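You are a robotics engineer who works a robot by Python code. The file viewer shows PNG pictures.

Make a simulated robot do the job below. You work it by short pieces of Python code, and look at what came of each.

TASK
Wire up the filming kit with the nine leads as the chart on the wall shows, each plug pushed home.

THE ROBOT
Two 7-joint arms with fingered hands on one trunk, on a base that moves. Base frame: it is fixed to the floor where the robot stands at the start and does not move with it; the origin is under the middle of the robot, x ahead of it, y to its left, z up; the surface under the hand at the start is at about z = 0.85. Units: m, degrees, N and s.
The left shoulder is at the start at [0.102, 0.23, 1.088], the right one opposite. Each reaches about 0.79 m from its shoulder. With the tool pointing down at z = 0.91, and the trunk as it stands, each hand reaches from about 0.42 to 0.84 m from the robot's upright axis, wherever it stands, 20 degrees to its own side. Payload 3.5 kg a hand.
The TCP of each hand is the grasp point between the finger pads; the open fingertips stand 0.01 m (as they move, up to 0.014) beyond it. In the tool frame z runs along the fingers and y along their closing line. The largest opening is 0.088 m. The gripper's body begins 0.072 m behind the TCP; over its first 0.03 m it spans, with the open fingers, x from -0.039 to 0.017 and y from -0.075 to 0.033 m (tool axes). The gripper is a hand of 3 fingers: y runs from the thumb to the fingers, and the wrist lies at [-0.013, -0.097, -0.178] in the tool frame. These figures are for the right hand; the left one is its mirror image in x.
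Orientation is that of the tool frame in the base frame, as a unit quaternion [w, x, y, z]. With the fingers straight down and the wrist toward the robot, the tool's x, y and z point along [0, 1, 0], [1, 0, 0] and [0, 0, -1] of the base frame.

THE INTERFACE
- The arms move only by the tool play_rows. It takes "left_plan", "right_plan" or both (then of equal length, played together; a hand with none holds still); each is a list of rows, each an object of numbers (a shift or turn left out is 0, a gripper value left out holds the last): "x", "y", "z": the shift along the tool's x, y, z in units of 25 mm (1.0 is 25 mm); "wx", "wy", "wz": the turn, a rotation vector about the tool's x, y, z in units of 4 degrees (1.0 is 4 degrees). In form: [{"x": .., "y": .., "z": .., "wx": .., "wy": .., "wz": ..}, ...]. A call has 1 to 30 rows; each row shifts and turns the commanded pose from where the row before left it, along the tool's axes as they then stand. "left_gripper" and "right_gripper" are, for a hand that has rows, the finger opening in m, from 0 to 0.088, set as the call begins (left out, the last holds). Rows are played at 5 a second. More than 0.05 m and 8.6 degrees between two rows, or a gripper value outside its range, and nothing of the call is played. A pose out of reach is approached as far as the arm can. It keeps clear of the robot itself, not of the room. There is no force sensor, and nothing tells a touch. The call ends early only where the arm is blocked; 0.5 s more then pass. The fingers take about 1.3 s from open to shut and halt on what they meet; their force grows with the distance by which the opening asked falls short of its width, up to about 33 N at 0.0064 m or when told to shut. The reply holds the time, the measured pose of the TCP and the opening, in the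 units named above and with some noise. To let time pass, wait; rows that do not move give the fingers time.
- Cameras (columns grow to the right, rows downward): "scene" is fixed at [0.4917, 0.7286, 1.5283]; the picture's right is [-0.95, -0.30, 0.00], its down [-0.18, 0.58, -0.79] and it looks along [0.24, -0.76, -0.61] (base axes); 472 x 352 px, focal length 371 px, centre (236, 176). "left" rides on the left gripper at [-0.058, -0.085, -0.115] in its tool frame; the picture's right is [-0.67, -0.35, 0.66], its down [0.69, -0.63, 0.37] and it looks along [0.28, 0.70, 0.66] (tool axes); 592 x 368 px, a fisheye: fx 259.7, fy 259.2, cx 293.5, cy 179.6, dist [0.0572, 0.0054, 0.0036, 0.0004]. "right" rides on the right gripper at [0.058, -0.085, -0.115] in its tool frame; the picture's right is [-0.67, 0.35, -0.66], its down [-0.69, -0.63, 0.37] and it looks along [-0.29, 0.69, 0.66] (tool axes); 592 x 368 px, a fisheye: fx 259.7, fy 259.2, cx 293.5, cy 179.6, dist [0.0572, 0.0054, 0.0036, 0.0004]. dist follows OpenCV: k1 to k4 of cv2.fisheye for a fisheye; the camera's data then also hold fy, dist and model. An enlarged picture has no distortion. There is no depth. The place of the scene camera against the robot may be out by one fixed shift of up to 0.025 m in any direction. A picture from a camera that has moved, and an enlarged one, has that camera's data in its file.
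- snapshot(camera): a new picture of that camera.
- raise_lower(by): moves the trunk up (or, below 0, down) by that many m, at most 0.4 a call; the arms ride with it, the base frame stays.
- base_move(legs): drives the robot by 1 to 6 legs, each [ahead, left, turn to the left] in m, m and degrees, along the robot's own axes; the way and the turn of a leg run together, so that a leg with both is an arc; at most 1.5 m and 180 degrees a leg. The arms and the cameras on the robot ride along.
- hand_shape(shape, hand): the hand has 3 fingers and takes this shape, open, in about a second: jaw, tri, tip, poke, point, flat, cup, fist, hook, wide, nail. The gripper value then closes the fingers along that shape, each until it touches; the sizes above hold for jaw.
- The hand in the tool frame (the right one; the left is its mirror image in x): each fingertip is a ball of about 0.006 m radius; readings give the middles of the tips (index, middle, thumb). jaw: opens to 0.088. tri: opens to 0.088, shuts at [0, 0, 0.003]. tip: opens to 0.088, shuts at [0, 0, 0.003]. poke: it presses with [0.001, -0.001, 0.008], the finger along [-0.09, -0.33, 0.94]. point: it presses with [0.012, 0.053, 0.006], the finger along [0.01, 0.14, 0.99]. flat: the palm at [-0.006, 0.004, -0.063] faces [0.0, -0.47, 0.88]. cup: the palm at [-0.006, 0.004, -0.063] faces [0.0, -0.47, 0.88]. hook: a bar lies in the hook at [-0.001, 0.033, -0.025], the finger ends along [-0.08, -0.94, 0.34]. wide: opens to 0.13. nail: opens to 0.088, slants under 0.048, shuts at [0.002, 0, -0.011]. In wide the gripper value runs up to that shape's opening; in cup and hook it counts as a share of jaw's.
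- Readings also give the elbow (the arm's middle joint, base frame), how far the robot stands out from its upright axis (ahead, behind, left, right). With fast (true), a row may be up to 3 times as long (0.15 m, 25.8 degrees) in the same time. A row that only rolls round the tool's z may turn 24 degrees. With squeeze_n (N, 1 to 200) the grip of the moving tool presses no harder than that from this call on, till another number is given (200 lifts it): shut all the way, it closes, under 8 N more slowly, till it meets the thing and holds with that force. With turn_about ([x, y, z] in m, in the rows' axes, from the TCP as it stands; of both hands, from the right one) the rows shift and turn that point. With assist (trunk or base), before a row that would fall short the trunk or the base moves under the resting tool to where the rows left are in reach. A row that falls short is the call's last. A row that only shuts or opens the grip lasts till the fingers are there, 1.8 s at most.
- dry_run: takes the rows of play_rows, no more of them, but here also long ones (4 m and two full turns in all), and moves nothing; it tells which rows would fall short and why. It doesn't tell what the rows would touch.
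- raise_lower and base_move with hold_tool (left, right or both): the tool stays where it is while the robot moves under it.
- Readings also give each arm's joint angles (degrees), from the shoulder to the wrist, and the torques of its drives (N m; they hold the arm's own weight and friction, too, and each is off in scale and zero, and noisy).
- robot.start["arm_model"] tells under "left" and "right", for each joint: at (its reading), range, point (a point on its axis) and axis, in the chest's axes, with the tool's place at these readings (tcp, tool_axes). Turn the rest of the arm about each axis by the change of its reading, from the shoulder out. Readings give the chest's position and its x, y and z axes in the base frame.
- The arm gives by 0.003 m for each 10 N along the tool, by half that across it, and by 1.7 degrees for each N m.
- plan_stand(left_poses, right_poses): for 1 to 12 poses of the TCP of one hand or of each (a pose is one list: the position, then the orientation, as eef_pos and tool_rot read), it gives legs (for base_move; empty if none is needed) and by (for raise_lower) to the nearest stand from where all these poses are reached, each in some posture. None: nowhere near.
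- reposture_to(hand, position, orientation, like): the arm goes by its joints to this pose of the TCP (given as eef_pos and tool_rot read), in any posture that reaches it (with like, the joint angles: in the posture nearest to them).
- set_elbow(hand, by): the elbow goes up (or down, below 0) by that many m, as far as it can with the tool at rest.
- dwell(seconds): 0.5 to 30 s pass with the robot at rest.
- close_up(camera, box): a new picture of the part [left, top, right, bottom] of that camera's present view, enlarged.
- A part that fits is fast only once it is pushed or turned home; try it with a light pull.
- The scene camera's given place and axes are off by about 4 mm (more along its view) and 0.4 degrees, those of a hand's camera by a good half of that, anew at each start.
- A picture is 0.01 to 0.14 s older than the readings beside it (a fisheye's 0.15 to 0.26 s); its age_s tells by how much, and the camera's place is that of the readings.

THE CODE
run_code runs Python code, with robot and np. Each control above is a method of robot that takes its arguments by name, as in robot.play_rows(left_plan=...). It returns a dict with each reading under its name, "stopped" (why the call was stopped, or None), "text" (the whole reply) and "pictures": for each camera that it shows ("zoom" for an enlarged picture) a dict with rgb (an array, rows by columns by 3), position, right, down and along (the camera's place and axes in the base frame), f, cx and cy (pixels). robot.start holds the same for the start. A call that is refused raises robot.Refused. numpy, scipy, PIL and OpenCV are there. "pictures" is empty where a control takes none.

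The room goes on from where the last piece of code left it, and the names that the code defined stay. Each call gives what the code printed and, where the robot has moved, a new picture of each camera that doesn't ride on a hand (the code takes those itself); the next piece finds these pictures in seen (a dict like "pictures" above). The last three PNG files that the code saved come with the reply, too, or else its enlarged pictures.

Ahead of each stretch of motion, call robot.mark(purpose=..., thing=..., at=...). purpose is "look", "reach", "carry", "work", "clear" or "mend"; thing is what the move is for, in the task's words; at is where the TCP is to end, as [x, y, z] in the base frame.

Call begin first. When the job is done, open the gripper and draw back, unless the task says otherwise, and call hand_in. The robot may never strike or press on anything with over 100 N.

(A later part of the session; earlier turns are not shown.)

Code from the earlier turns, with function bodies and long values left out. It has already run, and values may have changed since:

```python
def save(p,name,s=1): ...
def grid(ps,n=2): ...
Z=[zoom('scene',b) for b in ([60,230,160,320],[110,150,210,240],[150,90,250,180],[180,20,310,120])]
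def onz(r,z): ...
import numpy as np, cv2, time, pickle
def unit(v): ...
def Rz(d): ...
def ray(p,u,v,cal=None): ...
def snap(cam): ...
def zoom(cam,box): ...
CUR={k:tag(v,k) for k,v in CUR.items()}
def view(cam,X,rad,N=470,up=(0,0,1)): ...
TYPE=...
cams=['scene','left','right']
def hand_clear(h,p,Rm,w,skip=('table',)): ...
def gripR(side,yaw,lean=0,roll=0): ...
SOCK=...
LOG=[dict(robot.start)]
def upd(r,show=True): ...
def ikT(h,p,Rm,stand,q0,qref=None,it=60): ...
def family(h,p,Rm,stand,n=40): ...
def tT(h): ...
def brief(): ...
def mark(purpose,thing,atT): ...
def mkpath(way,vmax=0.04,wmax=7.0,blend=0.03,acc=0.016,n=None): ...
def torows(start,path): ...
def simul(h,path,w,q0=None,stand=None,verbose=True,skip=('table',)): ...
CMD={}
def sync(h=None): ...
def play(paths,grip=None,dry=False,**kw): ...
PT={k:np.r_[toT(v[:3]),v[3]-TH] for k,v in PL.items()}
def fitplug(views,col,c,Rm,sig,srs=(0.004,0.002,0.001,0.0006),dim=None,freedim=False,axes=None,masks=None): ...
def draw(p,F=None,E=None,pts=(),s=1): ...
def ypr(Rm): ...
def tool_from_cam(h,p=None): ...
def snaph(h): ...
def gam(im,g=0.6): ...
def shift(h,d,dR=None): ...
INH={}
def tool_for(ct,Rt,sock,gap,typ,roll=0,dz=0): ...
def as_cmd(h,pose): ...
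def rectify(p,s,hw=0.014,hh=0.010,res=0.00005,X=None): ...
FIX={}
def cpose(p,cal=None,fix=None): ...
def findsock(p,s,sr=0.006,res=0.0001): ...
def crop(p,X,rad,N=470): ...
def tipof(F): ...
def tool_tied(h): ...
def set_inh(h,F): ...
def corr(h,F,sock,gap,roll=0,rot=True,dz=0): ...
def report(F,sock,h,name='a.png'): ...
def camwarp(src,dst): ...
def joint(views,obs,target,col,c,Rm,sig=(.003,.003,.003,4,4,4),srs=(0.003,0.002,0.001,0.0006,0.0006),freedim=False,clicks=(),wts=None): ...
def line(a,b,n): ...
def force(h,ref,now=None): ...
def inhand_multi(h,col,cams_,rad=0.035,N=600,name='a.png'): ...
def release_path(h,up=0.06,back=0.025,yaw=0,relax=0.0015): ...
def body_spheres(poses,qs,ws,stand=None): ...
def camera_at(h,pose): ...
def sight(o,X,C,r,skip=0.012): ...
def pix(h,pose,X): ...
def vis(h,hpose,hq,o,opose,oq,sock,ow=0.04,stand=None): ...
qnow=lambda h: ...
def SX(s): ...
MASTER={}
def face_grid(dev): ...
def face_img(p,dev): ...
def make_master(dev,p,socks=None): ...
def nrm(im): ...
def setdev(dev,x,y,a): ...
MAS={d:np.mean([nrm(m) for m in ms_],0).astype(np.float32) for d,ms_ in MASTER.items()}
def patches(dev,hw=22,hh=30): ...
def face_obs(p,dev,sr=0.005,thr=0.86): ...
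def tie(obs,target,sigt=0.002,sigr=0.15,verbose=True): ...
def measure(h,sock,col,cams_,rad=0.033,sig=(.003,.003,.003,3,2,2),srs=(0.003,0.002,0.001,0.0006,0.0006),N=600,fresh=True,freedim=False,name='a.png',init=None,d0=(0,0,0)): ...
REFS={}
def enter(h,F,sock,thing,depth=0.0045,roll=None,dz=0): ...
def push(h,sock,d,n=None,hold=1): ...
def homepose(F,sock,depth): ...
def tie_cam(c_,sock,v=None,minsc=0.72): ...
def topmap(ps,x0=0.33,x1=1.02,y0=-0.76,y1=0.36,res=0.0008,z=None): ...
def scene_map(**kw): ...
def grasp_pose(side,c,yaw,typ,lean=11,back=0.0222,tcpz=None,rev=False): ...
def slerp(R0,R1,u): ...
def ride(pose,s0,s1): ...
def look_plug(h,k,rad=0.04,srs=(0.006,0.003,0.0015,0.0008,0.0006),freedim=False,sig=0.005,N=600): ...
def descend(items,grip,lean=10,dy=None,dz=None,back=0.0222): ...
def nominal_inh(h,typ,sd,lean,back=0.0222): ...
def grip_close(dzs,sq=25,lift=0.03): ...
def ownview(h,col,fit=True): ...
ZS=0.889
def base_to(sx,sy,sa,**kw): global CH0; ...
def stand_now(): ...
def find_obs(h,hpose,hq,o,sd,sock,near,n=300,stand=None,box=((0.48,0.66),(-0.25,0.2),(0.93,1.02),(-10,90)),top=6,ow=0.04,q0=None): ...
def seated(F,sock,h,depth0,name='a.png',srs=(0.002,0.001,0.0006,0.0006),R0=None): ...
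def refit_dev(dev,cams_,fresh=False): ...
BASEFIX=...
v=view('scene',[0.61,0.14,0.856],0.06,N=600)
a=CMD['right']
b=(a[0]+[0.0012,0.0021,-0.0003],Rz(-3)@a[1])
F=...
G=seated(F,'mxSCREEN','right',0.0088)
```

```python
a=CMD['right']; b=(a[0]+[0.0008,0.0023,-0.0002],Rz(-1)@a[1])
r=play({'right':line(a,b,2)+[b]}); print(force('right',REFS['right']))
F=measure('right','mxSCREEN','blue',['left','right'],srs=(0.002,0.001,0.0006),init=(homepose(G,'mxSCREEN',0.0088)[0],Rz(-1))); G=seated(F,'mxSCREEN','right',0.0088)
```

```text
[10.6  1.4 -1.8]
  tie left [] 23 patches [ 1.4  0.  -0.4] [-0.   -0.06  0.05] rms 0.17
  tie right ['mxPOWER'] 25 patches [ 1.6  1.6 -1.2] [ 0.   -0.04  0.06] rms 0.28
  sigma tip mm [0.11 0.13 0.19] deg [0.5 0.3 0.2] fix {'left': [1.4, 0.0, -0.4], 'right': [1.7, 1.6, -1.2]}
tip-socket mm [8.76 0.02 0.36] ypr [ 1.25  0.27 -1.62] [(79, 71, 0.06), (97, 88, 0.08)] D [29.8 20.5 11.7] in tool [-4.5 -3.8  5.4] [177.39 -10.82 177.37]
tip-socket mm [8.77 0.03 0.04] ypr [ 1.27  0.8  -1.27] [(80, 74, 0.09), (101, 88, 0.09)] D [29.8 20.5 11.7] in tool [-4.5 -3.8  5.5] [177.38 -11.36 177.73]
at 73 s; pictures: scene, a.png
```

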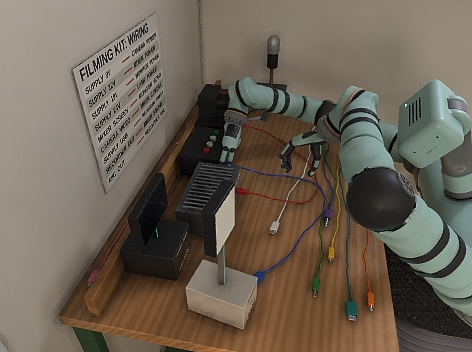

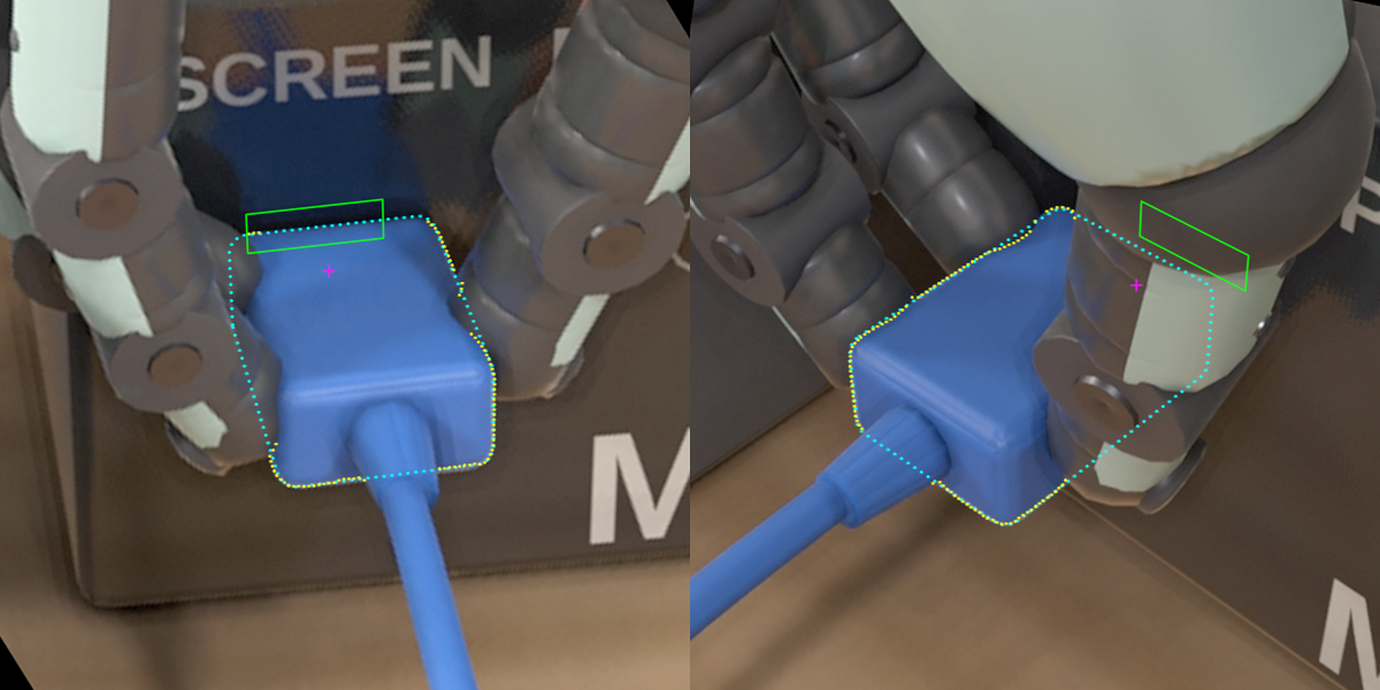

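```python
snap('scene'); FIX[('scene',CUR['scene']['ep'])]=BASEFIX['scene']
v=view('scene',[0.61,0.14,0.856],0.06,N=600)
a=onz(ray(v,283,366),0.856); b=onz(ray(v,205,430),0.856); yaw=np.degrees(np.arctan2(*(b-a)[1::-1])); c=a+unit(b-a)*0.021; print(a,b,yaw,c)
F2=fitplug([v],'blue',c,Rz(yaw),[.005,.005,1e-5,.01,.01,10]); print(F2['c'],ypr(F2['R']),F2['info']); PT['blueL']=np.r_[F2['c'],ypr(F2['R'])[0]]
w=view('left',F2['c'],0.06,N=600)
save(grid([gam(draw(v,F2))]+([gam(draw(w,F2))] if w else [])),'a.png')
for stand in ((0.067,0.13,0),(0.067,0.18,0),(0.0,0.15,0)):
    g=grasp_pose('R',F2['c'],PT['blueL'][3],'hd',10,0.020); print(stand,hand_clear('right',*g,0.04))
    q=simul('right',mkpath([ride(tT('right'),stand_now(),stand),(g[0]+[-0.02,-0.1,0.1],g[1]),g]),0.04,stand=stand)
    m=tool_for(*INH['right'],'monVIDEO',-0.015,'hd'); simul('right',mkpath([g,(g[0]+[0,0,0.04],g[1]),(m[0]-[0.04,0,0],m[1]),m]),0.014,q0=q,stand=stand)
```

```text
[0.612  0.1571 0.856 ] [0.626  0.1741 0.856 ] 50.52692498932147 [0.6254 0.1733 0.856 ]
[0.6255 0.1754 0.856 ] [54.7 -0.   0. ] [(69, 68, 0.08)]
(0.067, 0.13, 0) (0.0266, 'lampB', 13)
right 14 rows; hand (-0.0366, 'supply', 24, 0) arm (-0.002, 'table', 5, 13) ikerr 0.057 margin (0, 5, 6) q [ 103.   26.  -37.   70.  152. -131.  -30.] elbow [ 0.527 -0.099  0.911]
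right 12 rows; hand (-0.0013, 'monB', 12, 11) arm (0.0049, 'table', 5, 0) ikerr 0.0001 margin (8, 5, 1) q [ 111.   25.  -31.   44.  115. -103.  -25.] elbow [ 0.529 -0.084  0.955]
(0.067, 0.18, 0) (0.0266, 'lampB', 13)
right 14 rows; hand (-0.0366, 'supply', 24, 0) arm (-0.001, 'table', 5, 9) ikerr 0.0885 margin (0, 5, 6) q [ 104.   38.  -45.   77.  158. -124.  -37.] elbow [ 0.523 -0.106  0.93 ]
right 12 rows; hand (-0.0013, 'monB', 12, 11) arm (0.0233, 'table', 5, 0) ikerr 0.0001 margin (1, 5, 1) q [111.  36. -43.  50. 127. -99. -28.] elbow [ 0.526 -0.086  0.963]
(0.0, 0.15, 0) (0.0266, 'lampB', 13)
right 14 rows; hand (0.0073, 'supply', 12, 0) arm (0.0277, 'table', 5, 9) ikerr 0.0566 margin (0, 5, 6) q [ 111.   21.  -36.   43.  154. -142.  -40.] elbow [ 0.46  -0.044  0.945]
right 12 rows; hand (-0.0013, 'monB', 12, 11) arm (0.0372, 'table', 3, 0) ikerr 0.0352 margin (0, 4, 10) q [ 119.   21.  -26.   19.  108. -102.  -42.] elbow [ 0.456 -0.032  0.99 ]
at 73 s; pictures: a.png
```

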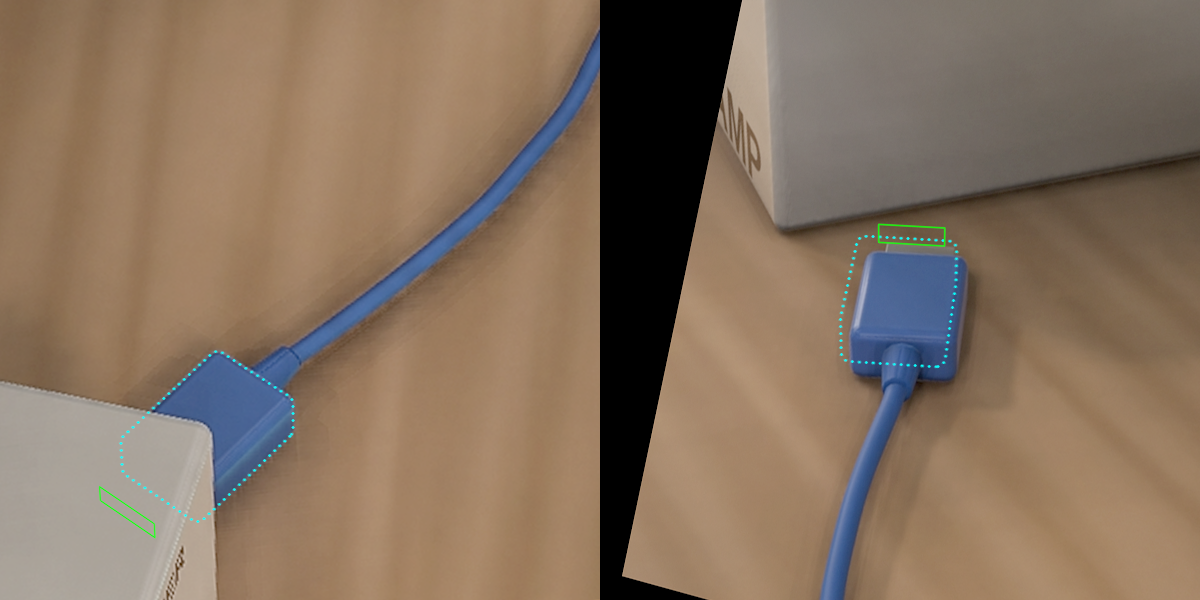

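```python
g=grasp_pose('R',F2['c'],55,'hd',10,0.020); m=tool_for(*INH['right'],'monVIDEO',-0.013,'hd')
for stand in ((0.067,0.03,0),(0.067,0.10,0),(0.06,0.12,10),(0.05,0.05,20)):
    print(stand,'grasp'); family('right',*g,stand,n=40); print('  monitor'); family('right',*m,stand,n=30)
```

```text
(0.067, 0.03, 0) grasp
    [ 111.    7.  -29.   49.  138. -133.  -33.] elbow [ 0.51 -0.09  0.93] margin 26.0 (0.0141, 'table')
    [ 124.   18.  -70.   49.  163. -105.  -55.] elbow [ 0.52 -0.12  1.  ] margin 1.0 (0.0559, 'table')
    [ 152.  -20.  145.   49.  -31. -137.  -83.] elbow [0.41 0.03 1.04] margin 2.0 (0.0567, 'lampP')
    [ 144.   17. -120.   49. -151.  -92.  -82.] elbow [ 0.49 -0.1   1.07] margin 13.0 (0.0566, 'lampP')
    [ 110.    5.  -26.   49. -144.  135.   47.] elbow [ 0.51 -0.09  0.92] margin 20.0 (0.0102, 'table')
    [119.  16. -59.  49. -98. 111.  58.] elbow [ 0.52 -0.12  0.97] margin 39.0 (0.0466, 'table')
    [148. -23. 132.  49.  49. 146. -12.] elbow [0.41 0.03 1.02] margin 0.0 (0.0566, 'lampP')
    [ 140.   19. -109.   49.  -38.   93.   48.] elbow [ 0.5  -0.11  1.06] margin 30.0 (0.0566, 'lampP')
    [ 151.    9. -144.   49.   -2.   96.   30.] elbow [ 0.46 -0.06  1.09] margin 3.0 (0.0566, 'lampP')
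  monitor
(0.067, 0.1, 0) grasp
    [ 107.   23.  -41.   65.  150. -126.  -34.] elbow [ 0.53 -0.11  0.93] margin 14.0 (0.0123, 'table')
    [ 117.   32.  -66.   66.  161. -106.  -51.] elbow [ 0.53 -0.13  0.98] margin 3.0 (0.0497, 'table')
    [ 155.  -20.  143.   65.  -27. -148.  -90.] elbow [0.4  0.1  1.05] margin 3.0 (0.0566, 'lampP')
    [ 142.   32. -114.   66. -163.  -88.  -83.] elbow [ 0.5  -0.1   1.09] margin 1.0 (0.0566, 'lampP')
    [ 154.   23. -139.   65. -135.  -89.  -98.] elbow [ 0.47 -0.06  1.13] margin 8.0 (0.0567, 'lampP')
    [ 156.   20. -146.   65. -128.  -91. -101.] elbow [ 0.46 -0.04  1.13] margin 1.0 (0.0566, 'lampP')
    [ 111.   27.  -51.   66. -104.  117.   60.] elbow [ 0.53 -0.12  0.95] margin 47.0 (0.0347, 'table')
    [152. -23. 134.  66.  29. 161. -40.] elbow [0.4  0.11 1.03] margin 0.0 (0.0566, 'lampP')
    [ 141.   32. -111.   66.  -38.   88.   47.] elbow [ 0.5  -0.11  1.08] margin 29.0 (0.0566, 'lampP')
    [ 152.   25. -135.   65.  -12.   88.   32.] elbow [ 0.47 -0.07  1.12] margin 12.0 (0.0566, 'lampP')
  monitor
    [ 112.    3.   23.   39.   69. -123.  -26.] elbow [ 0.51 -0.03  0.94] margin 26.0 (0.0263, 'table')
    [116.  25. -45.  40. 123. -94. -28.] elbow [ 0.53 -0.1   0.98] margin 38.0 (0.0469, 'table')
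    [127.  30. -82.  40. 152. -79. -39.] elbow [ 0.52 -0.11  1.02] margin 12.0 (0.0511, 'monS')
    [ 140.   27. -125.   40. -163.  -71.  -58.] elbow [ 0.5  -0.09  1.07] margin 1.0 (0.0512, 'monS')
    [ 144.   23. -143.   40. -143.  -72.  -64.] elbow [ 0.49 -0.07  1.08] margin 4.0 (0.0512, 'monS')
    [ 111.   15.  -13.   39. -152.  109.   86.] elbow [ 0.52 -0.07  0.95] margin 12.0 (0.0344, 'table')
    [136.  -7. 112.  40.  87. 112.  48.] elbow [0.48 0.03 1.02] margin 16.0 (0.0511, 'monS')
    [ 140.   27. -124.   40.  -24.   71.   84.] elbow [ 0.5  -0.09  1.07] margin 23.0 (0.051, 'monS')
(0.06, 0.12, 10) grasp
    [ 104.   49.  -52.   83.  157. -111.  -40.] elbow [ 0.55 -0.14  0.95] margin 7.0 (0.0333, 'table')
    [ 152.  -16.  133.   83.  -16. -163.  -89.] elbow [0.41 0.17 1.05] margin 1.0 (0.0501, 'lampP')
    [ 158.   -9.  147.   82.  -47. -138. -109.] elbow [0.41 0.15 1.09] margin 0.0 (0.0538, 'lampP')
    [110.  52. -62.  83. -85. 104.  68.] elbow [ 0.55 -0.14  0.97] margin 60.0 (0.0437, 'table')
    [152. -17. 132.  83.  16. 164. -57.] elbow [0.41 0.17 1.05] margin 0.0 (0.05, 'lampP')
    [158.  -9. 147.  82.  27. 138. -35.] elbow [0.41 0.15 1.09] margin 0.0 (0.0538, 'lampP')
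  monitor
    [ 118.   -4.   72.   63.   39. -152.  -30.] elbow [0.51 0.09 0.94] margin 12.0 (0.0311, 'table')
    [113.  53. -62.  63. 135. -83. -26.] elbow [ 0.55 -0.14  0.99] margin 29.0 (0.0476, 'table')
    [ 144.    1.  129.   63.  -38. -112.  -76.] elbow [0.48 0.1  1.06] margin 18.0 (0.0511, 'monS')
    [ 148.    4.  139.   62.  -51. -104.  -81.] elbow [0.48 0.09 1.08] margin 8.0 (0.0511, 'monS')
    [114.  -3.  64.  63.  98. 155.  25.] elbow [0.51 0.08 0.93] margin 9.0 (0.0167, 'table')
    [113.  53. -62.  63. -93.  84. 106.] elbow [ 0.55 -0.14  0.99] margin 57.0 (0.0475, 'table')
    [ 151.   43. -147.   62.   -3.   61.   75.] elbow [ 0.5  -0.07  1.13] margin 0.0 (0.051, 'monS')
    [ 151.   43. -147.   62.   -3.   61.   75.] elbow [ 0.5  -0.07  1.13] margin 0.0 (0.051, 'monS')
(0.05, 0.05, 20) grasp
    [119.  62. -80.  85. 164. -89. -56.] elbow [ 0.57 -0.16  1.02] margin 0.0 (0.0515, 'table')
    [ 151.  -12.  132.   85.  -26. -152.  -95.] elbow [0.41 0.14 1.06] margin 11.0 (0.0546, 'lampP')
    [ 158.   -4.  147.   84.  -53. -131. -111.] elbow [0.41 0.12 1.1 ] margin 0.0 (0.0566, 'lampP')
    [ 156.   49. -143.   84. -152.  -75.  -97.] elbow [ 0.51 -0.09  1.15] margin 4.0 (0.0566, 'lampP')
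    [148. -14. 127.  85.  20. 164. -53.] elbow [0.41 0.15 1.05] margin 0.0 (0.0534, 'lampP')
    [ 155.   50. -142.   84.  -16.   75.   42.] elbow [ 0.51 -0.1   1.15] margin 5.0 (0.0565, 'lampP')
  monitor
    [ 120.   -2.   79.   68.   26. -146.  -37.] elbow [0.5  0.09 0.95] margin 18.0 (0.0388, 'table')
    [ 130.   -2.   98.   68.   -2. -132.  -56.] elbow [0.49 0.1  1.  ] margin 21.0 (0.0511, 'monS')
    [152.  13. 147.  67. -66. -92. -85.] elbow [0.48 0.06 1.11] margin 0.0 (0.0511, 'monS')
    [ 151.   53. -144.   67. -164.  -54.  -65.] elbow [ 0.52 -0.11  1.13] margin 0.0 (0.0511, 'monS')
    [  99.   52.  -34.   67. -121.   98.  108.] elbow [ 0.58 -0.14  0.94] margin 43.0 (0.0233, 'table')
    [128.  63. -95.  68. -65.  65. 110.] elbow [ 0.56 -0.16  1.05] margin 42.0 (0.051, 'monS')
    [ 142.   60. -123.   68.  -37.   57.  100.] elbow [ 0.54 -0.14  1.1 ] margin 24.0 (0.051, 'monS')
    [152.  13. 147.  67.  59.  92.  40.] elbow [0.48 0.06 1.11] margin 0.0 (0.051, 'monS')
at 73 s; pictures: none, as the robot has not moved
```

```python
s0=stand_now(); s1=(0.067,0.115,2)
mp=tool_for(*INH['right'],'monVIDEO',0.004,'hd'); qm,e=ikT('right',*mp,s1,np.radians([116,28,-48,45,126,-94,-28])); print(np.degrees(qm).round(0),e)
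o=find_obs('right',mp,qm,'left','L','monVIDEO',np.array([0.5,0.2,0.98]),n=500,stand=s1,box=((0.44,0.60),(0.12,0.36),(0.94,1.06),(10,110)))
```

```text
[112.  36. -48.  57. 125. -92. -21.] 0.00017803417909888818
0.0013 [0.51  0.213 0.961] 92 {'scene': [0.0028, -0.0035], 'other': [0.0049, 0.0045], 'px': [300.0, 51.0], 'dist': np.float64(0.41), 'graze': 64, 'elev': 26}
0.0012 [0.489 0.223 0.963] 65 {'scene': [0.0028, -0.0035], 'other': [0.0057, 0.0055], 'px': [250.0, 117.0], 'dist': np.float64(0.46), 'graze': 66, 'elev': 23}
0.0012 [0.497 0.206 1.013] 84 {'scene': [0.0028, -0.0035], 'other': [0.0063, 0.0052], 'px': [303.0, 86.0], 'dist': np.float64(0.45), 'graze': 60, 'elev': 30}
0.0011 [0.5   0.241 0.988] 83 {'scene': [0.0028, -0.0035], 'other': [0.007, 0.0062], 'px': [301.0, 65.0], 'dist': np.float64(0.44), 'graze': 62, 'elev': 27}
0.0011 [0.524 0.217 0.947] 71 {'scene': [0.0028, -0.0035], 'other': [0.0062, 0.0052], 'px': [257.0, 102.0], 'dist': np.float64(0.41), 'graze': 66, 'elev': 23}
0.0011 [0.462 0.209 0.958] 76 {'scene': [0.0028, -0.0035], 'other': [0.006, 0.004], 'px': [256.0, 90.0], 'dist': np.float64(0.47), 'graze': 68, 'elev': 22}
at 73 s; pictures: none, as the robot has not moved
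```

```python
obsP=(np.array([0.49,0.225,0.98]),gripR('L',70,10)); 
a=CMD['right']; b=(a[0]+[-0.0035,0,0],a[1]); b1=(a[0]+[-0.0018,0,0],a[1])
hov=(g[0]+[0,0,0.06],gripR('R',50,10)); pre=ride((np.array([0.65,0.02,0.985]),gripR('R',15,10)),s1,s0)
pr_=[b1,b,b,b]+mkpath([b,(b[0]+[-0.004,-0.001,0.035],b[1]),(b[0]+[-0.04,0,0.08],b[1]),pre],acc=0.009)
pl_=mkpath([CMD['left'],ride(obsP,s1,s0)],n=len(pr_))
simul('right',pr_,0.029); simul('left',pl_,0.04)
mark('clear','blue lead',pre[0]); r=play({'left':pl_,'right':pr_},{'right':0.029})
def check_plug(sock,col,cams_,depth0,name='a.png',rad=0.033):
    """a plug left in its socket, hands away"""
    V={};obs=[]
    for c_ in cams_:
        snaph(c_) if c_!='scene' else snap(c_)
        FIX[(c_,CUR[c_]['ep'])]=BASEFIX[c_].copy(); v=view(c_,SX(sock)-Rz(SOCK[sock][2])[:,0]*0.014,rad,N=600)
        if v is None: continue
        ob=tie_cam(c_,sock,v); V[c_]=v; obs+=ob
    return seated(dict(col=col,views=list(V.values()),V=V,R=Rz(SOCK[sock][2])),sock,'right',depth0,name)
G=check_plug('mxSCREEN','blue',cams,0.0087)
mark('reach','blue lead',hov[0]); base_to(*s1); brief()
```

```text
right 13 rows; hand (-0.0029, 'mixer', 12, 0) arm (0.0412, 'table', 2, 1) ikerr 0.0002 margin (9, 5, 11) q [ 113.   63.  -47.   84.  155. -109.  -14.] elbow [ 0.477 -0.422  1.012]
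left 13 rows; hand (0.1391, 'supply', 12, 0) arm (0.1018, 'table', 0, 11) ikerr 0.0001 margin (11, 4, 12) q [ 154.   72.  -78.  133.  132. -104.  103.] elbow [0.396 0.365 1.143]
  tie scene [] 7 patches [-2.4 -2.2  0.5] [-0.02 -0.03  0.03] rms 0.29
  tie left ['mxPOWER'] 28 patches [ 1.5 -0.5 -0.9] [-0.03 -0.05  0.05] rms 0.26
  tie right ['mxPOWER'] 30 patches [-0.2  3.6 -2.9] [-0.05 -0.13  0.19] rms 0.28
tip-socket mm [ 8.96 -0.08  0.18] ypr [ 0.13 -0.09  0.96] [(73, 70, 0.07), (123, 111, 0.05), (141, 139, 0.04)] D [29.8 20.5 11.7] in tool [-8.  -6.8 44.1] [178.53 -10.69 179.77]
stand [0.064 0.111 1.93 ] stopped None
t 81.4 stand [0.064 0.111 1.93 ] chest [0.1497, 0.1355, 0.947]
  left [0.5242 0.1582 0.9814] w 0.0392 q [155.0, 57.4, -82.5, 120.3, 128.4, -104.4, 108.2] elbow [0.409 0.454 1.164]
  right [ 0.7562 -0.0046  0.9363] w 0.0286 q [110.6, 55.3, -48.3, 65.0, 139.0, -101.1, -20.2] elbow [ 0.502 -0.23   0.994]
at 81 s; pictures: scene, a.png
```

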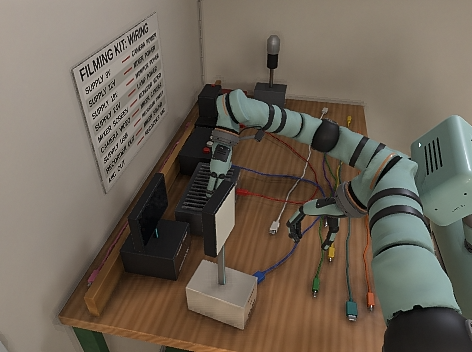

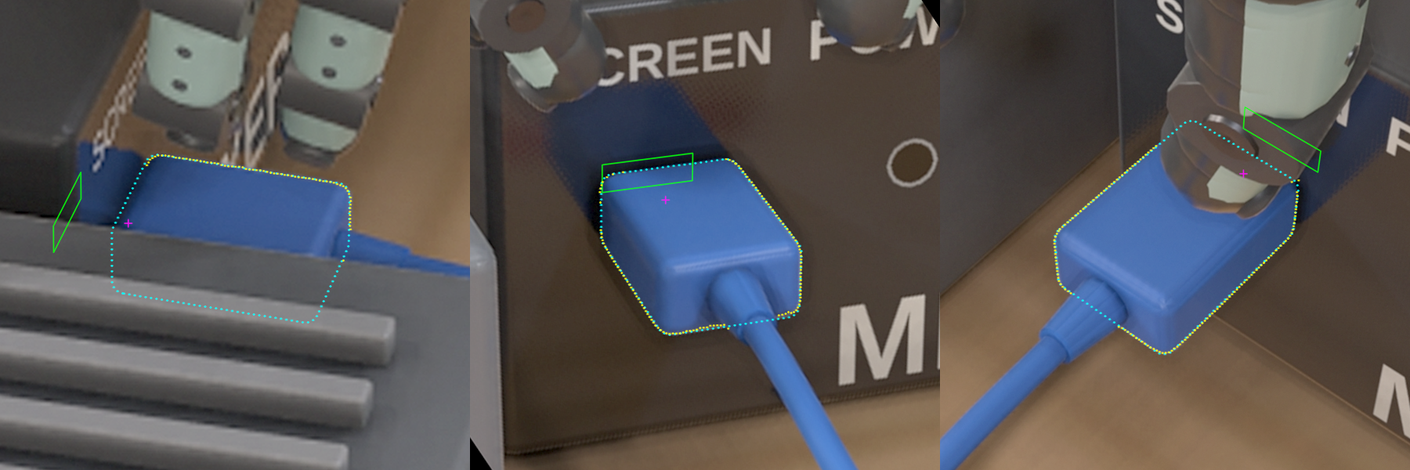

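```python
print(LOG[-2]['text'][-700:]); print('-----'); print(LOG[-1]['text'][-400:])
snap('scene'); z=zoom('scene',[110,150,210,240]); z2=zoom('scene',[150,90,250,180]); FIX[('scene',CUR['scene']['ep'])]=BASEFIX['scene']
mix=np.dstack([Z[1]['rgb'][...,1],z['rgb'][...,1],z['rgb'][...,1]]); mix2=np.dstack([Z[2]['rgb'][...,1],z2['rgb'][...,1],z2['rgb'][...,1]])
v=view('scene',[0.75,-0.03,0.92],0.06,N=470)
save(grid([gam(mix),gam(mix2),gam(v['rgb'])],3),'a.png')
```

```text
.014]
right_width: 0.0317
right_shape: jaw
right_fingertips: [[0.0057, 0.0206, 0.0026], [-0.0093, 0.0245, 0.0026], [0.0007, -0.0222, 0.0017]]
right_joint angles: [110.4, 55.4, -48.3, 65.2, 138.8, -100.9, -20.4]
right_joint torques: [14.84, 3.61, 4.94, 0.48, 0.35, 0.27, 0.02]
right_elbow: [0.5342, -0.3417, 0.9921]
left joints allow a turn about the tool's z of: [90.0, 0.0]
right joints allow a turn about the tool's z of: [180.0, -40.0]
trunk travel left (down, up): [-0.049, 0.406]
robot x, y, heading: [0.0744, -0.024, 6.0]
stands out: [0.715, 0.258, 0.38, 0.438]
chest position: [0.17, -0.0151, 0.9471]
chest axes: [[0.9026, 0.0935, -0.4203], [-0.1027, 0.9947, 0.0006], [0.4181, 0.0426, 0.9074]]
-----
, -48.3, 65.0, 139.0, -101.1, -20.2]
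right_joint torques: [11.2, 2.77, 2.79, 0.54, -0.14, -0.17, -0.03]
right_elbow: [0.5227, -0.1779, 0.9942]
trunk travel left (down, up): [-0.05, 0.405]
robot x, y, heading: [0.0507, 0.12, 7.8]
stands out: [0.713, 0.26, 0.38, 0.438]
chest position: [0.1497, 0.1355, 0.947]
chest axes: [[0.8998, 0.1211, -0.4193], [-0.1331, 0.9911, 0.0006], [0.4156, 0.0553, 0.9079]]
at 81 s; pictures: a.png
```

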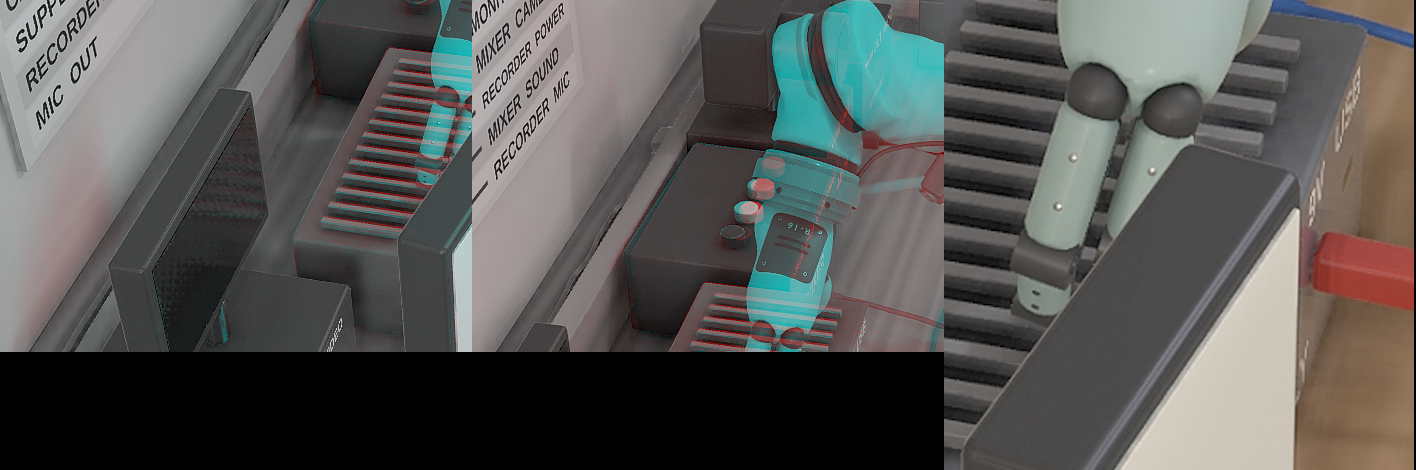

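```python
print(LOG[-2]['text'][:700]); print({k:v for k,v in LOG[-2].items() if k not in LOG[0] })
def scene_shift(old,new,box):
    a=old['rgb'][box[1]:box[3],box[0]:box[2],1].astype(np.float32); b=new['rgb'][box[1]-12:box[3]+12,box[0]-12:box[2]+12,1].astype(np.float32)
    C=cv2.matchTemplate(b,a,cv2.TM_CCOEFF_NORMED); j,i=np.unravel_index(C.argmax(),C.shape)
    di=0.5*(C[j,i-1]-C[j,i+1])/(C[j,i-1]-2*C[j,i]+C[j,i+1]); dj=0.5*(C[j-1,i]-C[j+1,i])/(C[j-1,i]-2*C[j,i]+C[j+1,i])
    u,v=(box[0]+box[2])/2,(box[1]+box[3])/2; return ((onz(ray(new,u+i+di-12,v+j+dj-12),0.922)-onz(ray(new,u,v),0.922))*1000).round(1),round(float(C[j,i]),2)
print(scene_shift(Z[1],z,[285,205,345,270]),scene_shift(Z[1],z,[372,40,418,90]),'monitor',scene_shift(Z[1],z,[205,80,265,130]))
```

```text
clock: 74.7
left_eef_pos: [0.5277, 0.0526, 0.9809]
left_tool_rot: [-0.058, 0.774, 0.626, 0.072]
left_width: 0.0392
left_shape: jaw
left_fingertips: [[-0.0053, 0.0261, 0.0026], [0.0087, 0.0258, 0.0031], [0.0, -0.0265, 0.0035]]
left_joint angles: [155.2, 57.4, -82.6, 120.3, 128.6, -104.5, 108.3]
left_joint torques: [7.08, 1.45, 3.8, -4.16, -0.53, -0.05, -0.04]
left_elbow: [0.3924, 0.3369, 1.1635]
left hand out of reach, approached as far as the arm can: row 7 (row 7: the arm would meet the robot's body; short by 0.009 m and 1.0 degrees)
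right_eef_pos: [0.7711, -0.0944, 0.9331]
right_tool_rot: [0.092, -0.021, 0.995, 0.014]
right_width: 0.0317
right_shape: jaw
right_fingertips: [[0.0057, 0.0206,
{'left hand out of reach, approached as far as the arm can': "row 7 (row 7: the arm would meet the robot's body; short by 0.009 m and 1.0 degrees)", "left joints allow a turn about the tool's z of": [90.0, 0.0], "right joints allow a turn about the tool's z of": [180.0, -40.0]}
(array([0.9, 1.4, 0. ]), 0.92) (array([-0.4,  1.3,  0. ]), 0.91) monitor (array([-0., -0.,  0.]), 0.99)
at 81 s; pictures: none, as the robot has not moved
```

```python
class Short(Exception): pass
def play(paths,grip=None,dry=False,check=True,**kw):
    N=max(len(p) for p in paths.values()); grip=grip or {}
    rows={h:torows(CMD[h],p)+[{'x':0.0}]*(N-len(p)) for h,p in paths.items()}
    if dry or (check and N>6):
        r=robot.dry_run(**{h+'_plan':v[:30] for h,v in rows.items()}); bad=[l for l in r['text'].split('\n') if 'short' in l]
        if dry: print('DRY',bad or 'ok'); return not bad
        if bad: raise Short('dry run: %s'%bad)
    for i in range(0,N,30):
        a={h+'_plan':v[i:i+30] for h,v in rows.items()}
        if i==0: a.update({h+'_gripper':float(g) for h,g in grip.items()})
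        r=upd(robot.play_rows(**a,**kw))
        odd=[l for l in r['text'].split('\n') if l.split(':')[0] not in LOG[0] and 'allow a turn' not in l]
        if odd: print('NOTE',odd)
        if r.get('stopped') or any('short' in l or 'blocked' in l for l in odd): sync(); raise Short(str(r.get('stopped'))+str(odd))
    for h,p in paths.items(): CMD[h]=p[-1]
    return r
sync(); a=CMD['right']
pr_=mkpath([a,(a[0]+[-0.005,0,0.03],a[1]),(np.array([0.66,0.06,0.98]),gripR('R',20,10)),(g[0]+[0,-0.01,0.085],gripR('R',48,10)),hov],acc=0.01)
pl_=mkpath([CMD['left'],obsP],n=len(pr_)); qr=simul('right',pr_,0.04); simul('left',pl_,0.04)
g50=grasp_pose('R',F2['c'],50,'hd',10,0.020); play({'left':pl_,'right':pr_+[(g50[0]+[0,0,0.03],g50[1]),g50]},dry=True)
```

```text
right 12 rows; hand (0.007, 'supply', 24, 0) arm (0.0484, 'table', 2, 11) ikerr 0.0001 margin (4, 5, 8) q [ 115.   34.  -49.   68.  158. -118.  -33.] elbow [ 0.532 -0.119  0.981]
left 12 rows; hand (0.1011, 'lampB', 12, 4) arm (0.1101, 'table', 0, 8) ikerr 0.0001 margin (11, 4, 11) q [ 154.   73.  -78.  133.  132. -103.  102.] elbow [0.379 0.527 1.142]
DRY ["left hand would fall short: row 2, 3, 4, 5, 6, 7, 8, 9, 10, 11 (row 2: the arm would meet the robot's body; short by 0.005 m and 0.0 degrees; another posture of the arm reaches the last pose; with assist the robot looks for a place from which the rows are in reach)"]
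at 81 s; pictures: scene
```

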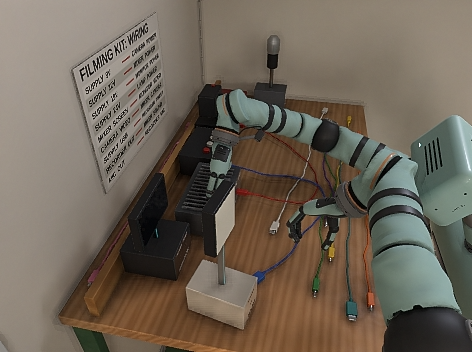

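```python
for p,yaw in (([0.52,0.235,0.97],60),([0.51,0.24,0.96],55),([0.53,0.24,0.98],62)):
    pose=(np.array(p),gripR('L',yaw,10)); pl_=mkpath([CMD['left'],pose],n=len(pr_)); q=simul('left',pl_,0.04)
    print(vis('right',mp,qm,'left',pose,q,'monVIDEO')); play({'left':pl_,'right':pr_+[(g50[0]+[0,0,0.03],g50[1]),g50]},dry=True)
```

```text
left 12 rows; hand (0.0807, 'lampB', 12, 9) arm (0.1065, 'table', 0, 11) ikerr 0.0001 margin (13, 4, 10) q [143.  77. -73. 131. 125. -97.  84.] elbow [0.387 0.549 1.108]
{'scene': [0.0028, -0.0035], 'other': [0.005, 0.0048], 'px': [257.0, 125.0], 'dist': np.float64(0.44), 'graze': 63, 'elev': 25}
DRY ["left hand would fall short: row 5 (row 5: the arm would meet the robot's body; short by 0.005 m and 1.0 degrees; another posture of the arm reaches the last pose; with assist the robot looks for a place from which the rows are in reach)"]
left 12 rows; hand (0.0841, 'lampB', 12, 8) arm (0.1056, 'table', 0, 11) ikerr 0.0002 margin (10, 4, 10) q [140.  80. -70. 134. 124. -93.  78.] elbow [0.381 0.562 1.097]
{'scene': [0.0028, -0.0035], 'other': [0.0031, 0.0035], 'px': [243.0, 134.0], 'dist': np.float64(0.45), 'graze': 64, 'elev': 23}
DRY ["left hand would fall short: row 2, 3, 4, 5, 6, 7, 8, 9, 10, 11 (row 2: the arm would meet the robot's body; short by 0.006 m and 1.0 degrees; another posture of the arm reaches the last pose; with assist the robot looks for a place from which the rows are in reach)"]
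left 12 rows; hand (0.0792, 'lampB', 12, 9) arm (0.1068, 'table', 0, 11) ikerr 0.0001 margin (16, 1, 0) q [144.  77. -74. 128. 126. -98.  84.] elbow [0.386 0.548 1.11 ]
{'scene': [0.0028, -0.0035], 'other': [0.0053, 0.0048], 'px': [268.0, 119.0], 'dist': np.float64(0.43), 'graze': 61, 'elev': 27}
DRY ok
at 81 s; pictures: scene
```

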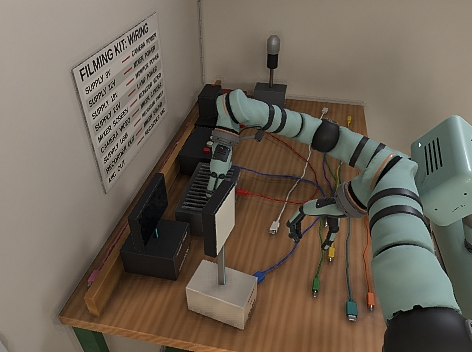

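```python
obsP=pose
def gap_between(pa,qa,pb,qb,wa=0.04,wb=0.04,stand=None):
    Ca,ra=body_spheres({'left':pa},{'left':qa},{'left':wa},stand); Cb,rb=body_spheres({'right':pb},{'right':qb},{'right':wb},stand)
    return round((np.linalg.norm(Ca[:-1,None]-Cb[None,:-1],axis=-1)-ra[:-1,None]-rb[None,:-1]).min(),3)
print(gap_between(obsP,q,hov,qr))
snaph('left'); FIX[('left',CUR['left']['ep'])]=BASEFIX['left'].copy(); snap('scene'); FIX[('scene',CUR['scene']['ep'])]=BASEFIX['scene'].copy()
mc=(SX('monPOWER')+SX('monVIDEO'))/2
M1=view('left',mc,0.07,N=700); MS=view('scene',mc,0.07,N=700)
mark('reach','blue lead',hov[0]); r=play({'left':pl_,'right':pr_},{'right':0.04}); brief()
snaph('left'); FIX[('left',CUR['left']['ep'])]=BASEFIX['left'].copy(); M2=view('left',mc,0.07,N=700)
FR,i2=look_plug('right','blueL')
save(grid([gam(x['rgb']) for x in (M1,MS,M2)]+[i2]),'a.png')
```

```text
0.043
t 85.0 stand [0.066 0.111 1.93 ] chest [0.1512, 0.1351, 0.9471]
  left [0.5297 0.2393 0.9812] w 0.0392 q [144.7, 77.1, -73.7, 128.2, 127.0, -98.6, 84.1] elbow [0.382 0.547 1.112]
  right [0.6221 0.171  0.9208] w 0.0389 q [115.0, 33.1, -48.7, 68.4, 158.0, -118.8, -31.6] elbow [ 0.532 -0.117  0.983]
blueL [0.6275 0.1708 0.8554] [54.6  0.  -0. ] [(125, 124, 0.03)] [29.8 20.5 11.7]
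at 85 s; pictures: scene, a.png
```

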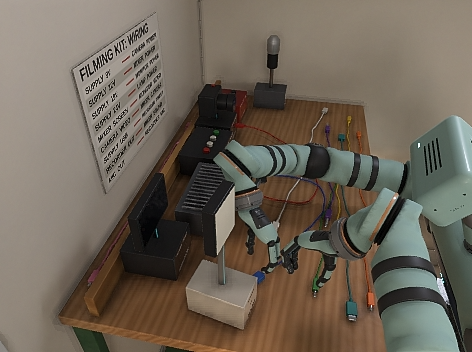

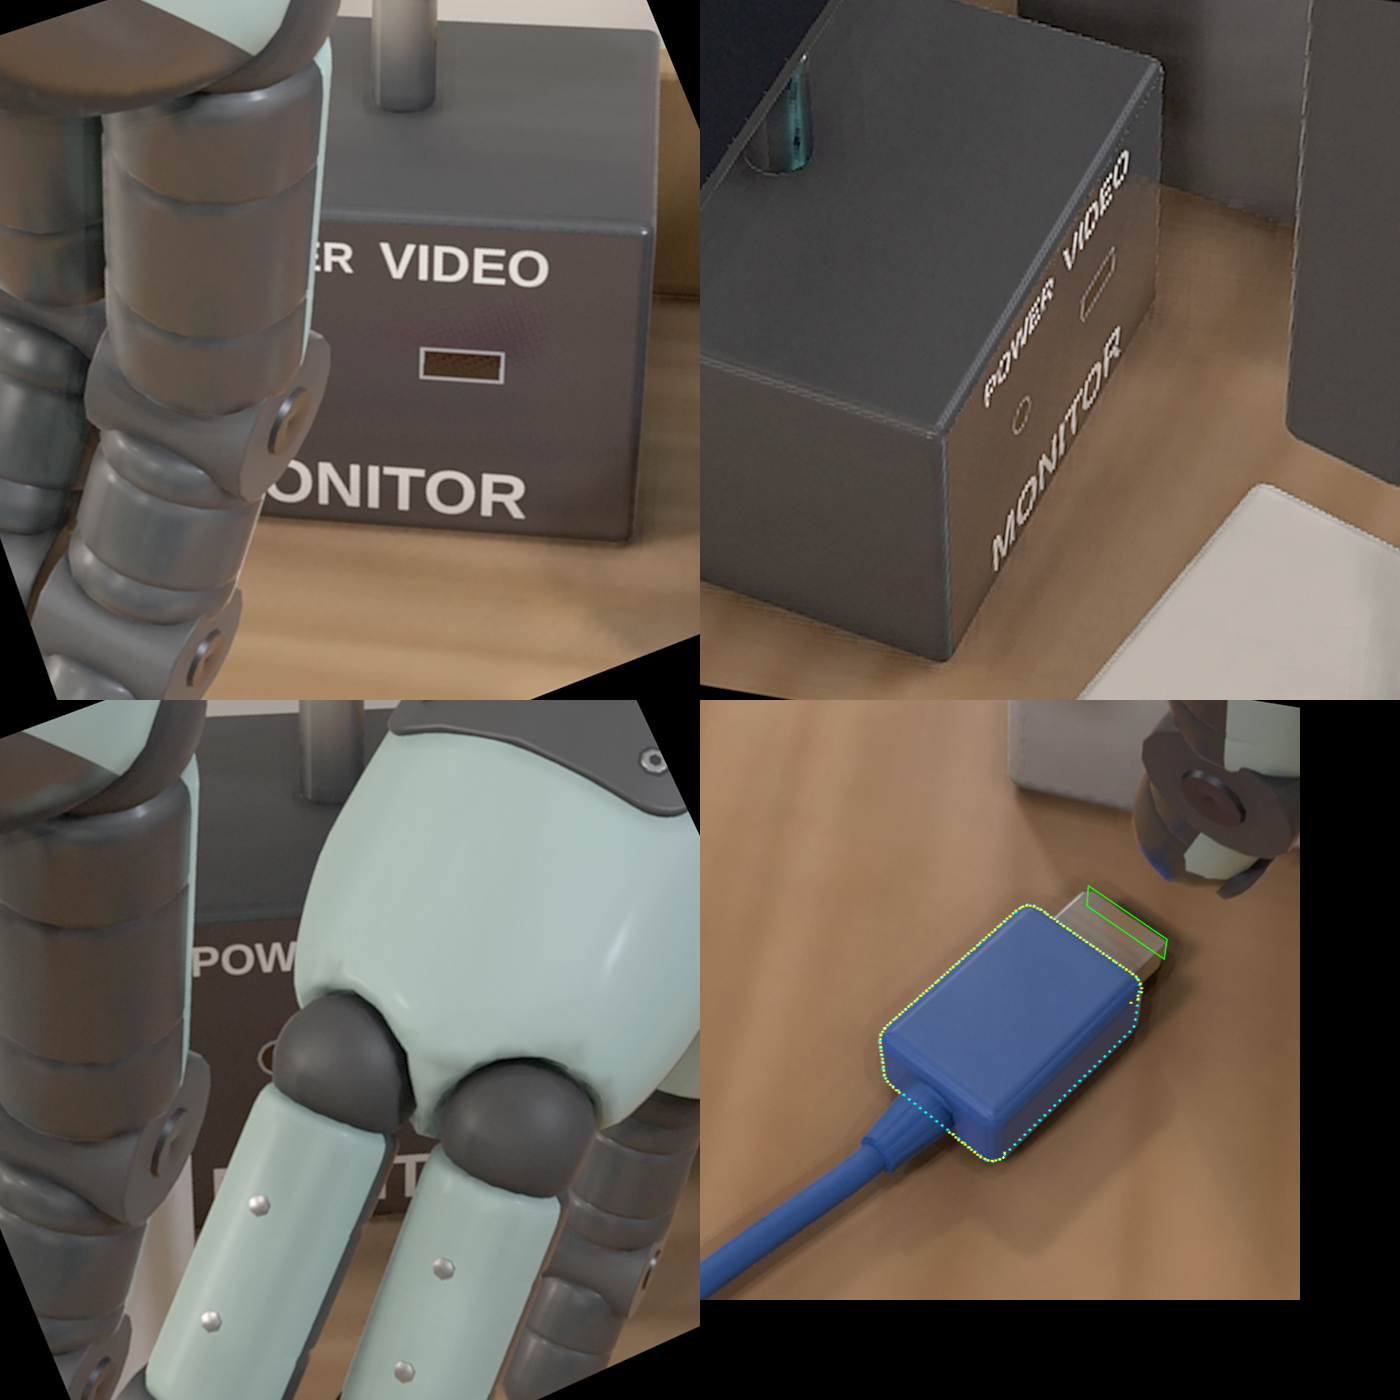

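```python
a=onz(ray(MS,1021-700,414),ZS); b=onz(ray(MS,1098-700,285),ZS); c=onz(ray(MS,945-700,660),0.852); d=onz(ray(MS,1160-700,297),0.852); e=onz(ray(MS,940-700,434),0.924); f=onz(ray(MS,1163-700,68),0.924)
print(a,b,np.linalg.norm(a-b),[np.degrees(np.arctan2((y-x)[0],-(y-x)[1])).round(2) for x,y in ((a,b),(c,d),(e,f))],onz(ray(M1,462,366),ZS))
setdev('monitor',a[0],a[1],0.0)
MASTER['monitor']=[make_master('monitor',M1,['monVIDEO'])]; m=MASTER['monitor'][0].copy(); m[:,:235]=np.median(m[:,300:]); m[:,:275][100:260]=np.median(m[:,300:]); MAS['monitor']=nrm(m).astype(np.float32)
save(np.hstack([np.clip(MAS['monitor']*200+40,0,255),np.clip(nrm(make_master('monitor',MS))*200+40,0,255)]).astype(np.uint8),'b.png')
def descend(items,grip,lean=10,dy=None,dz=None,back=0.0195,dyaw=0):
    paths={}
    for h,(F,sd) in items.items():
        g,gR=grasp_pose(sd,F['c'],ypr(F['R'])[0],TYPE[F['col']],lean if np.isscalar(lean) else lean[h],back if np.isscalar(back) else back[h]); tp,tR=tool_from_cam(h); gR=Rz(dyaw)@gR
        if dy and h in dy: g=g+gR[:,1]*dy[h]
        d=g-tp; d[2]=g[2]+(dz or {}).get(h,0)-(tp[2]+tT(h)[0][2]+CMD[h][0][2])/3; Rn=gR@tR.T@CMD[h][1]
        paths[h]=mkpath([CMD[h],(CMD[h][0]+d*[1,1,0.5],Rn),(CMD[h][0]+d,Rn)],vmax=0.02,acc=0.008,blend=0.015); print(h,'d',d.round(4))
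    if not play(paths,dry=True): raise Short()
    r=play(paths,grip); print({h:(tT(h)[0].round(4).tolist(),force(h,LOG[-2]).tolist()) for h in items})
mark('reach','blue lead',g[0]); descend({'right':(FR,'R')},{'right':0.037},lean=11,dyaw=-2)
snaph('right'); v=view('right',FR['c'],0.04,N=600); snap('scene'); save(grid([gam(draw(v,FR),0.7),gam(view('scene',FR['c'],0.04,N=600)['rgb'])]),'a.png')
```

```text
[0.7953 0.1784 0.889 ] [0.795  0.1405 0.889 ] 0.0379664228504978 [np.float64(-0.45), np.float64(-0.81), np.float64(-0.38)] [0.7929 0.1376 0.889 ]
  tie left ['monVIDEO'] 0 patches [0.  2.7 0.4] [ 0.04 -0.02  0.09] rms 0.04
  tie scene ['monPOWER'] 0 patches [-0.1 -0.6  0.4] [-0.06 -0.   -0.02] rms 0.02
right d [ 0.0011 -0.0047 -0.0597]
DRY ok
{'right': ([0.6244, 0.1669, 0.8609], [-0.2, 1.1, -1.8])}
at 87 s; pictures: scene, b.png, a.png
```

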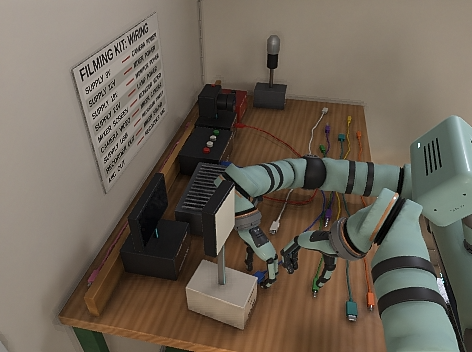

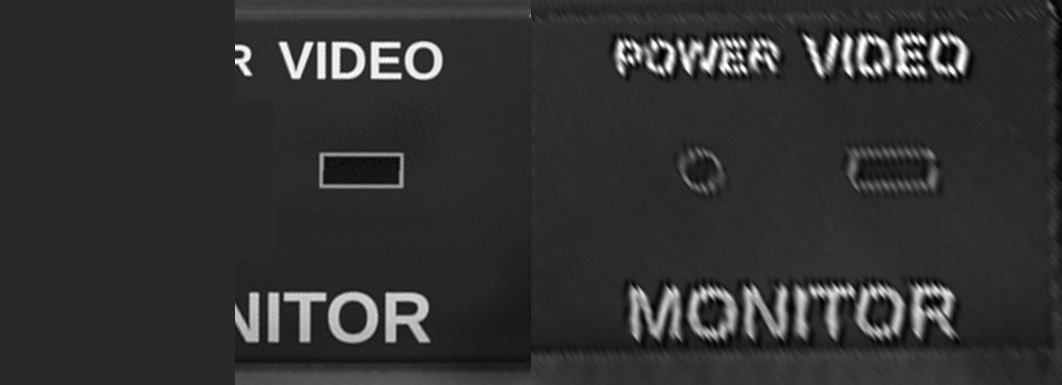

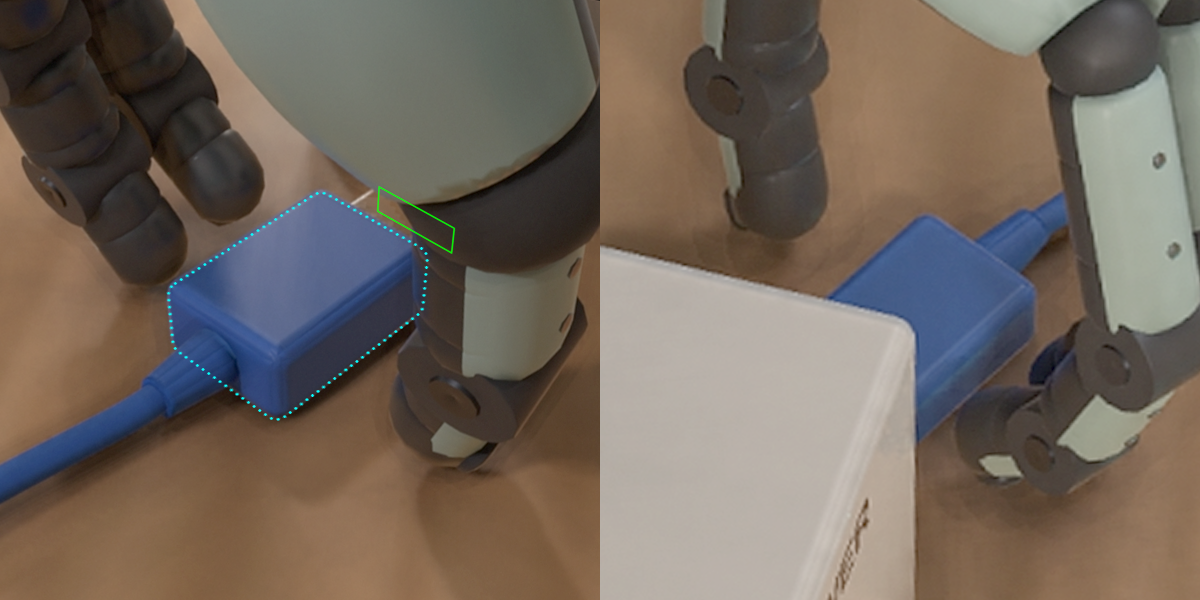

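```python
setdev('monitor',SOCK['monPOWER'][0],SOCK['monPOWER'][1],-0.4)
grip_close({'right':0.0})
INH['right']=nominal_inh('right','hd','R',11,0.0195); INH['right']=(INH['right'][0]+[0,-0.0008,0],INH['right'][1])
def pre_target(h,sock,typ,gap,roll=0):
    p,Rm=tool_for(*INH[h],sock,gap,typ,roll); return as_cmd(h,(p-BASEFIX[h][:3],Rm))
tg=pre_target('right','monVIDEO','hd',0.011); a=CMD['right']
pr_=[shift('right',[0,0,0.003])]; pr_+=mkpath([pr_[0],(a[0]+[0,-0.004,0.035],a[1]),(np.array([0.68,0.145,0.91]),slerp(a[1],tg[1],0.9)),(tg[0]-[0.02,0,-0.003],tg[1]),tg],vmax=0.025,acc=0.007,blend=0.02)
simul('right',pr_,0.016)
mark('carry','blue lead to MONITOR VIDEO',tg[0]); r=play({'right':pr_}); brief()
F=measure('right','monVIDEO','blue',cams,srs=(0.004,0.003,0.002,0.001,0.0006,0.0006))
```

```text
{'right': (0.0128, [0.6244, 0.1672, 0.8612])}
right 15 rows; hand (0.0203, 'lampB', 3, 14) arm (0.0232, 'table', 5, 0) ikerr 0.0002 margin (9, 5, 3) q [112.  36. -50.  61. 123. -92. -16.] elbow [ 0.533 -0.137  0.969]
t 92.3 stand [0.065 0.111 1.93 ] chest [0.1506, 0.1357, 0.9453]
  left [0.53   0.2396 0.9807] w 0.0392 q [144.7, 77.2, -73.7, 128.3, 127.0, -98.6, 84.1] elbow [0.38  0.551 1.114]
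  right [0.7537 0.1426 0.8951] w 0.0128 q [113.0, 36.6, -50.6, 60.9, 123.6, -91.8, -15.6] elbow [ 0.528 -0.138  0.975]
  tie scene ['monPOWER'] 26 patches [-0.1  0.2  3.6] [ 0.08 -0.05 -0.19] rms 0.43
  tie left ['monVIDEO'] 11 patches [1.4 2.2 0.1] [ 0.12 -0.08  0.06] rms 0.56
  tie right [] 12 patches [-0.5  5.6 -2.4] [0.05 0.01 0.03] rms 0.38
  sigma tip mm [0.12 0.11 0.11] deg [0.4 0.2 0.2] fix {'left': [0.3, 2.4, 0.6], 'right': [-0.4, 5.7, -2.5], 'scene': [-0.3, 0.6, 4.0]}
tip-socket mm [-10.15   2.23   1.86] ypr [-2.9  -2.07 -0.99] [(4, 3, 0.11), (127, 109, 0.09), (100, 93, 0.05)] D [29.8 20.5 11.7] in tool [-6.3 -3.5  4.4] [-177.03   -9.24  178.42]
at 92 s; pictures: scene, a.png
```

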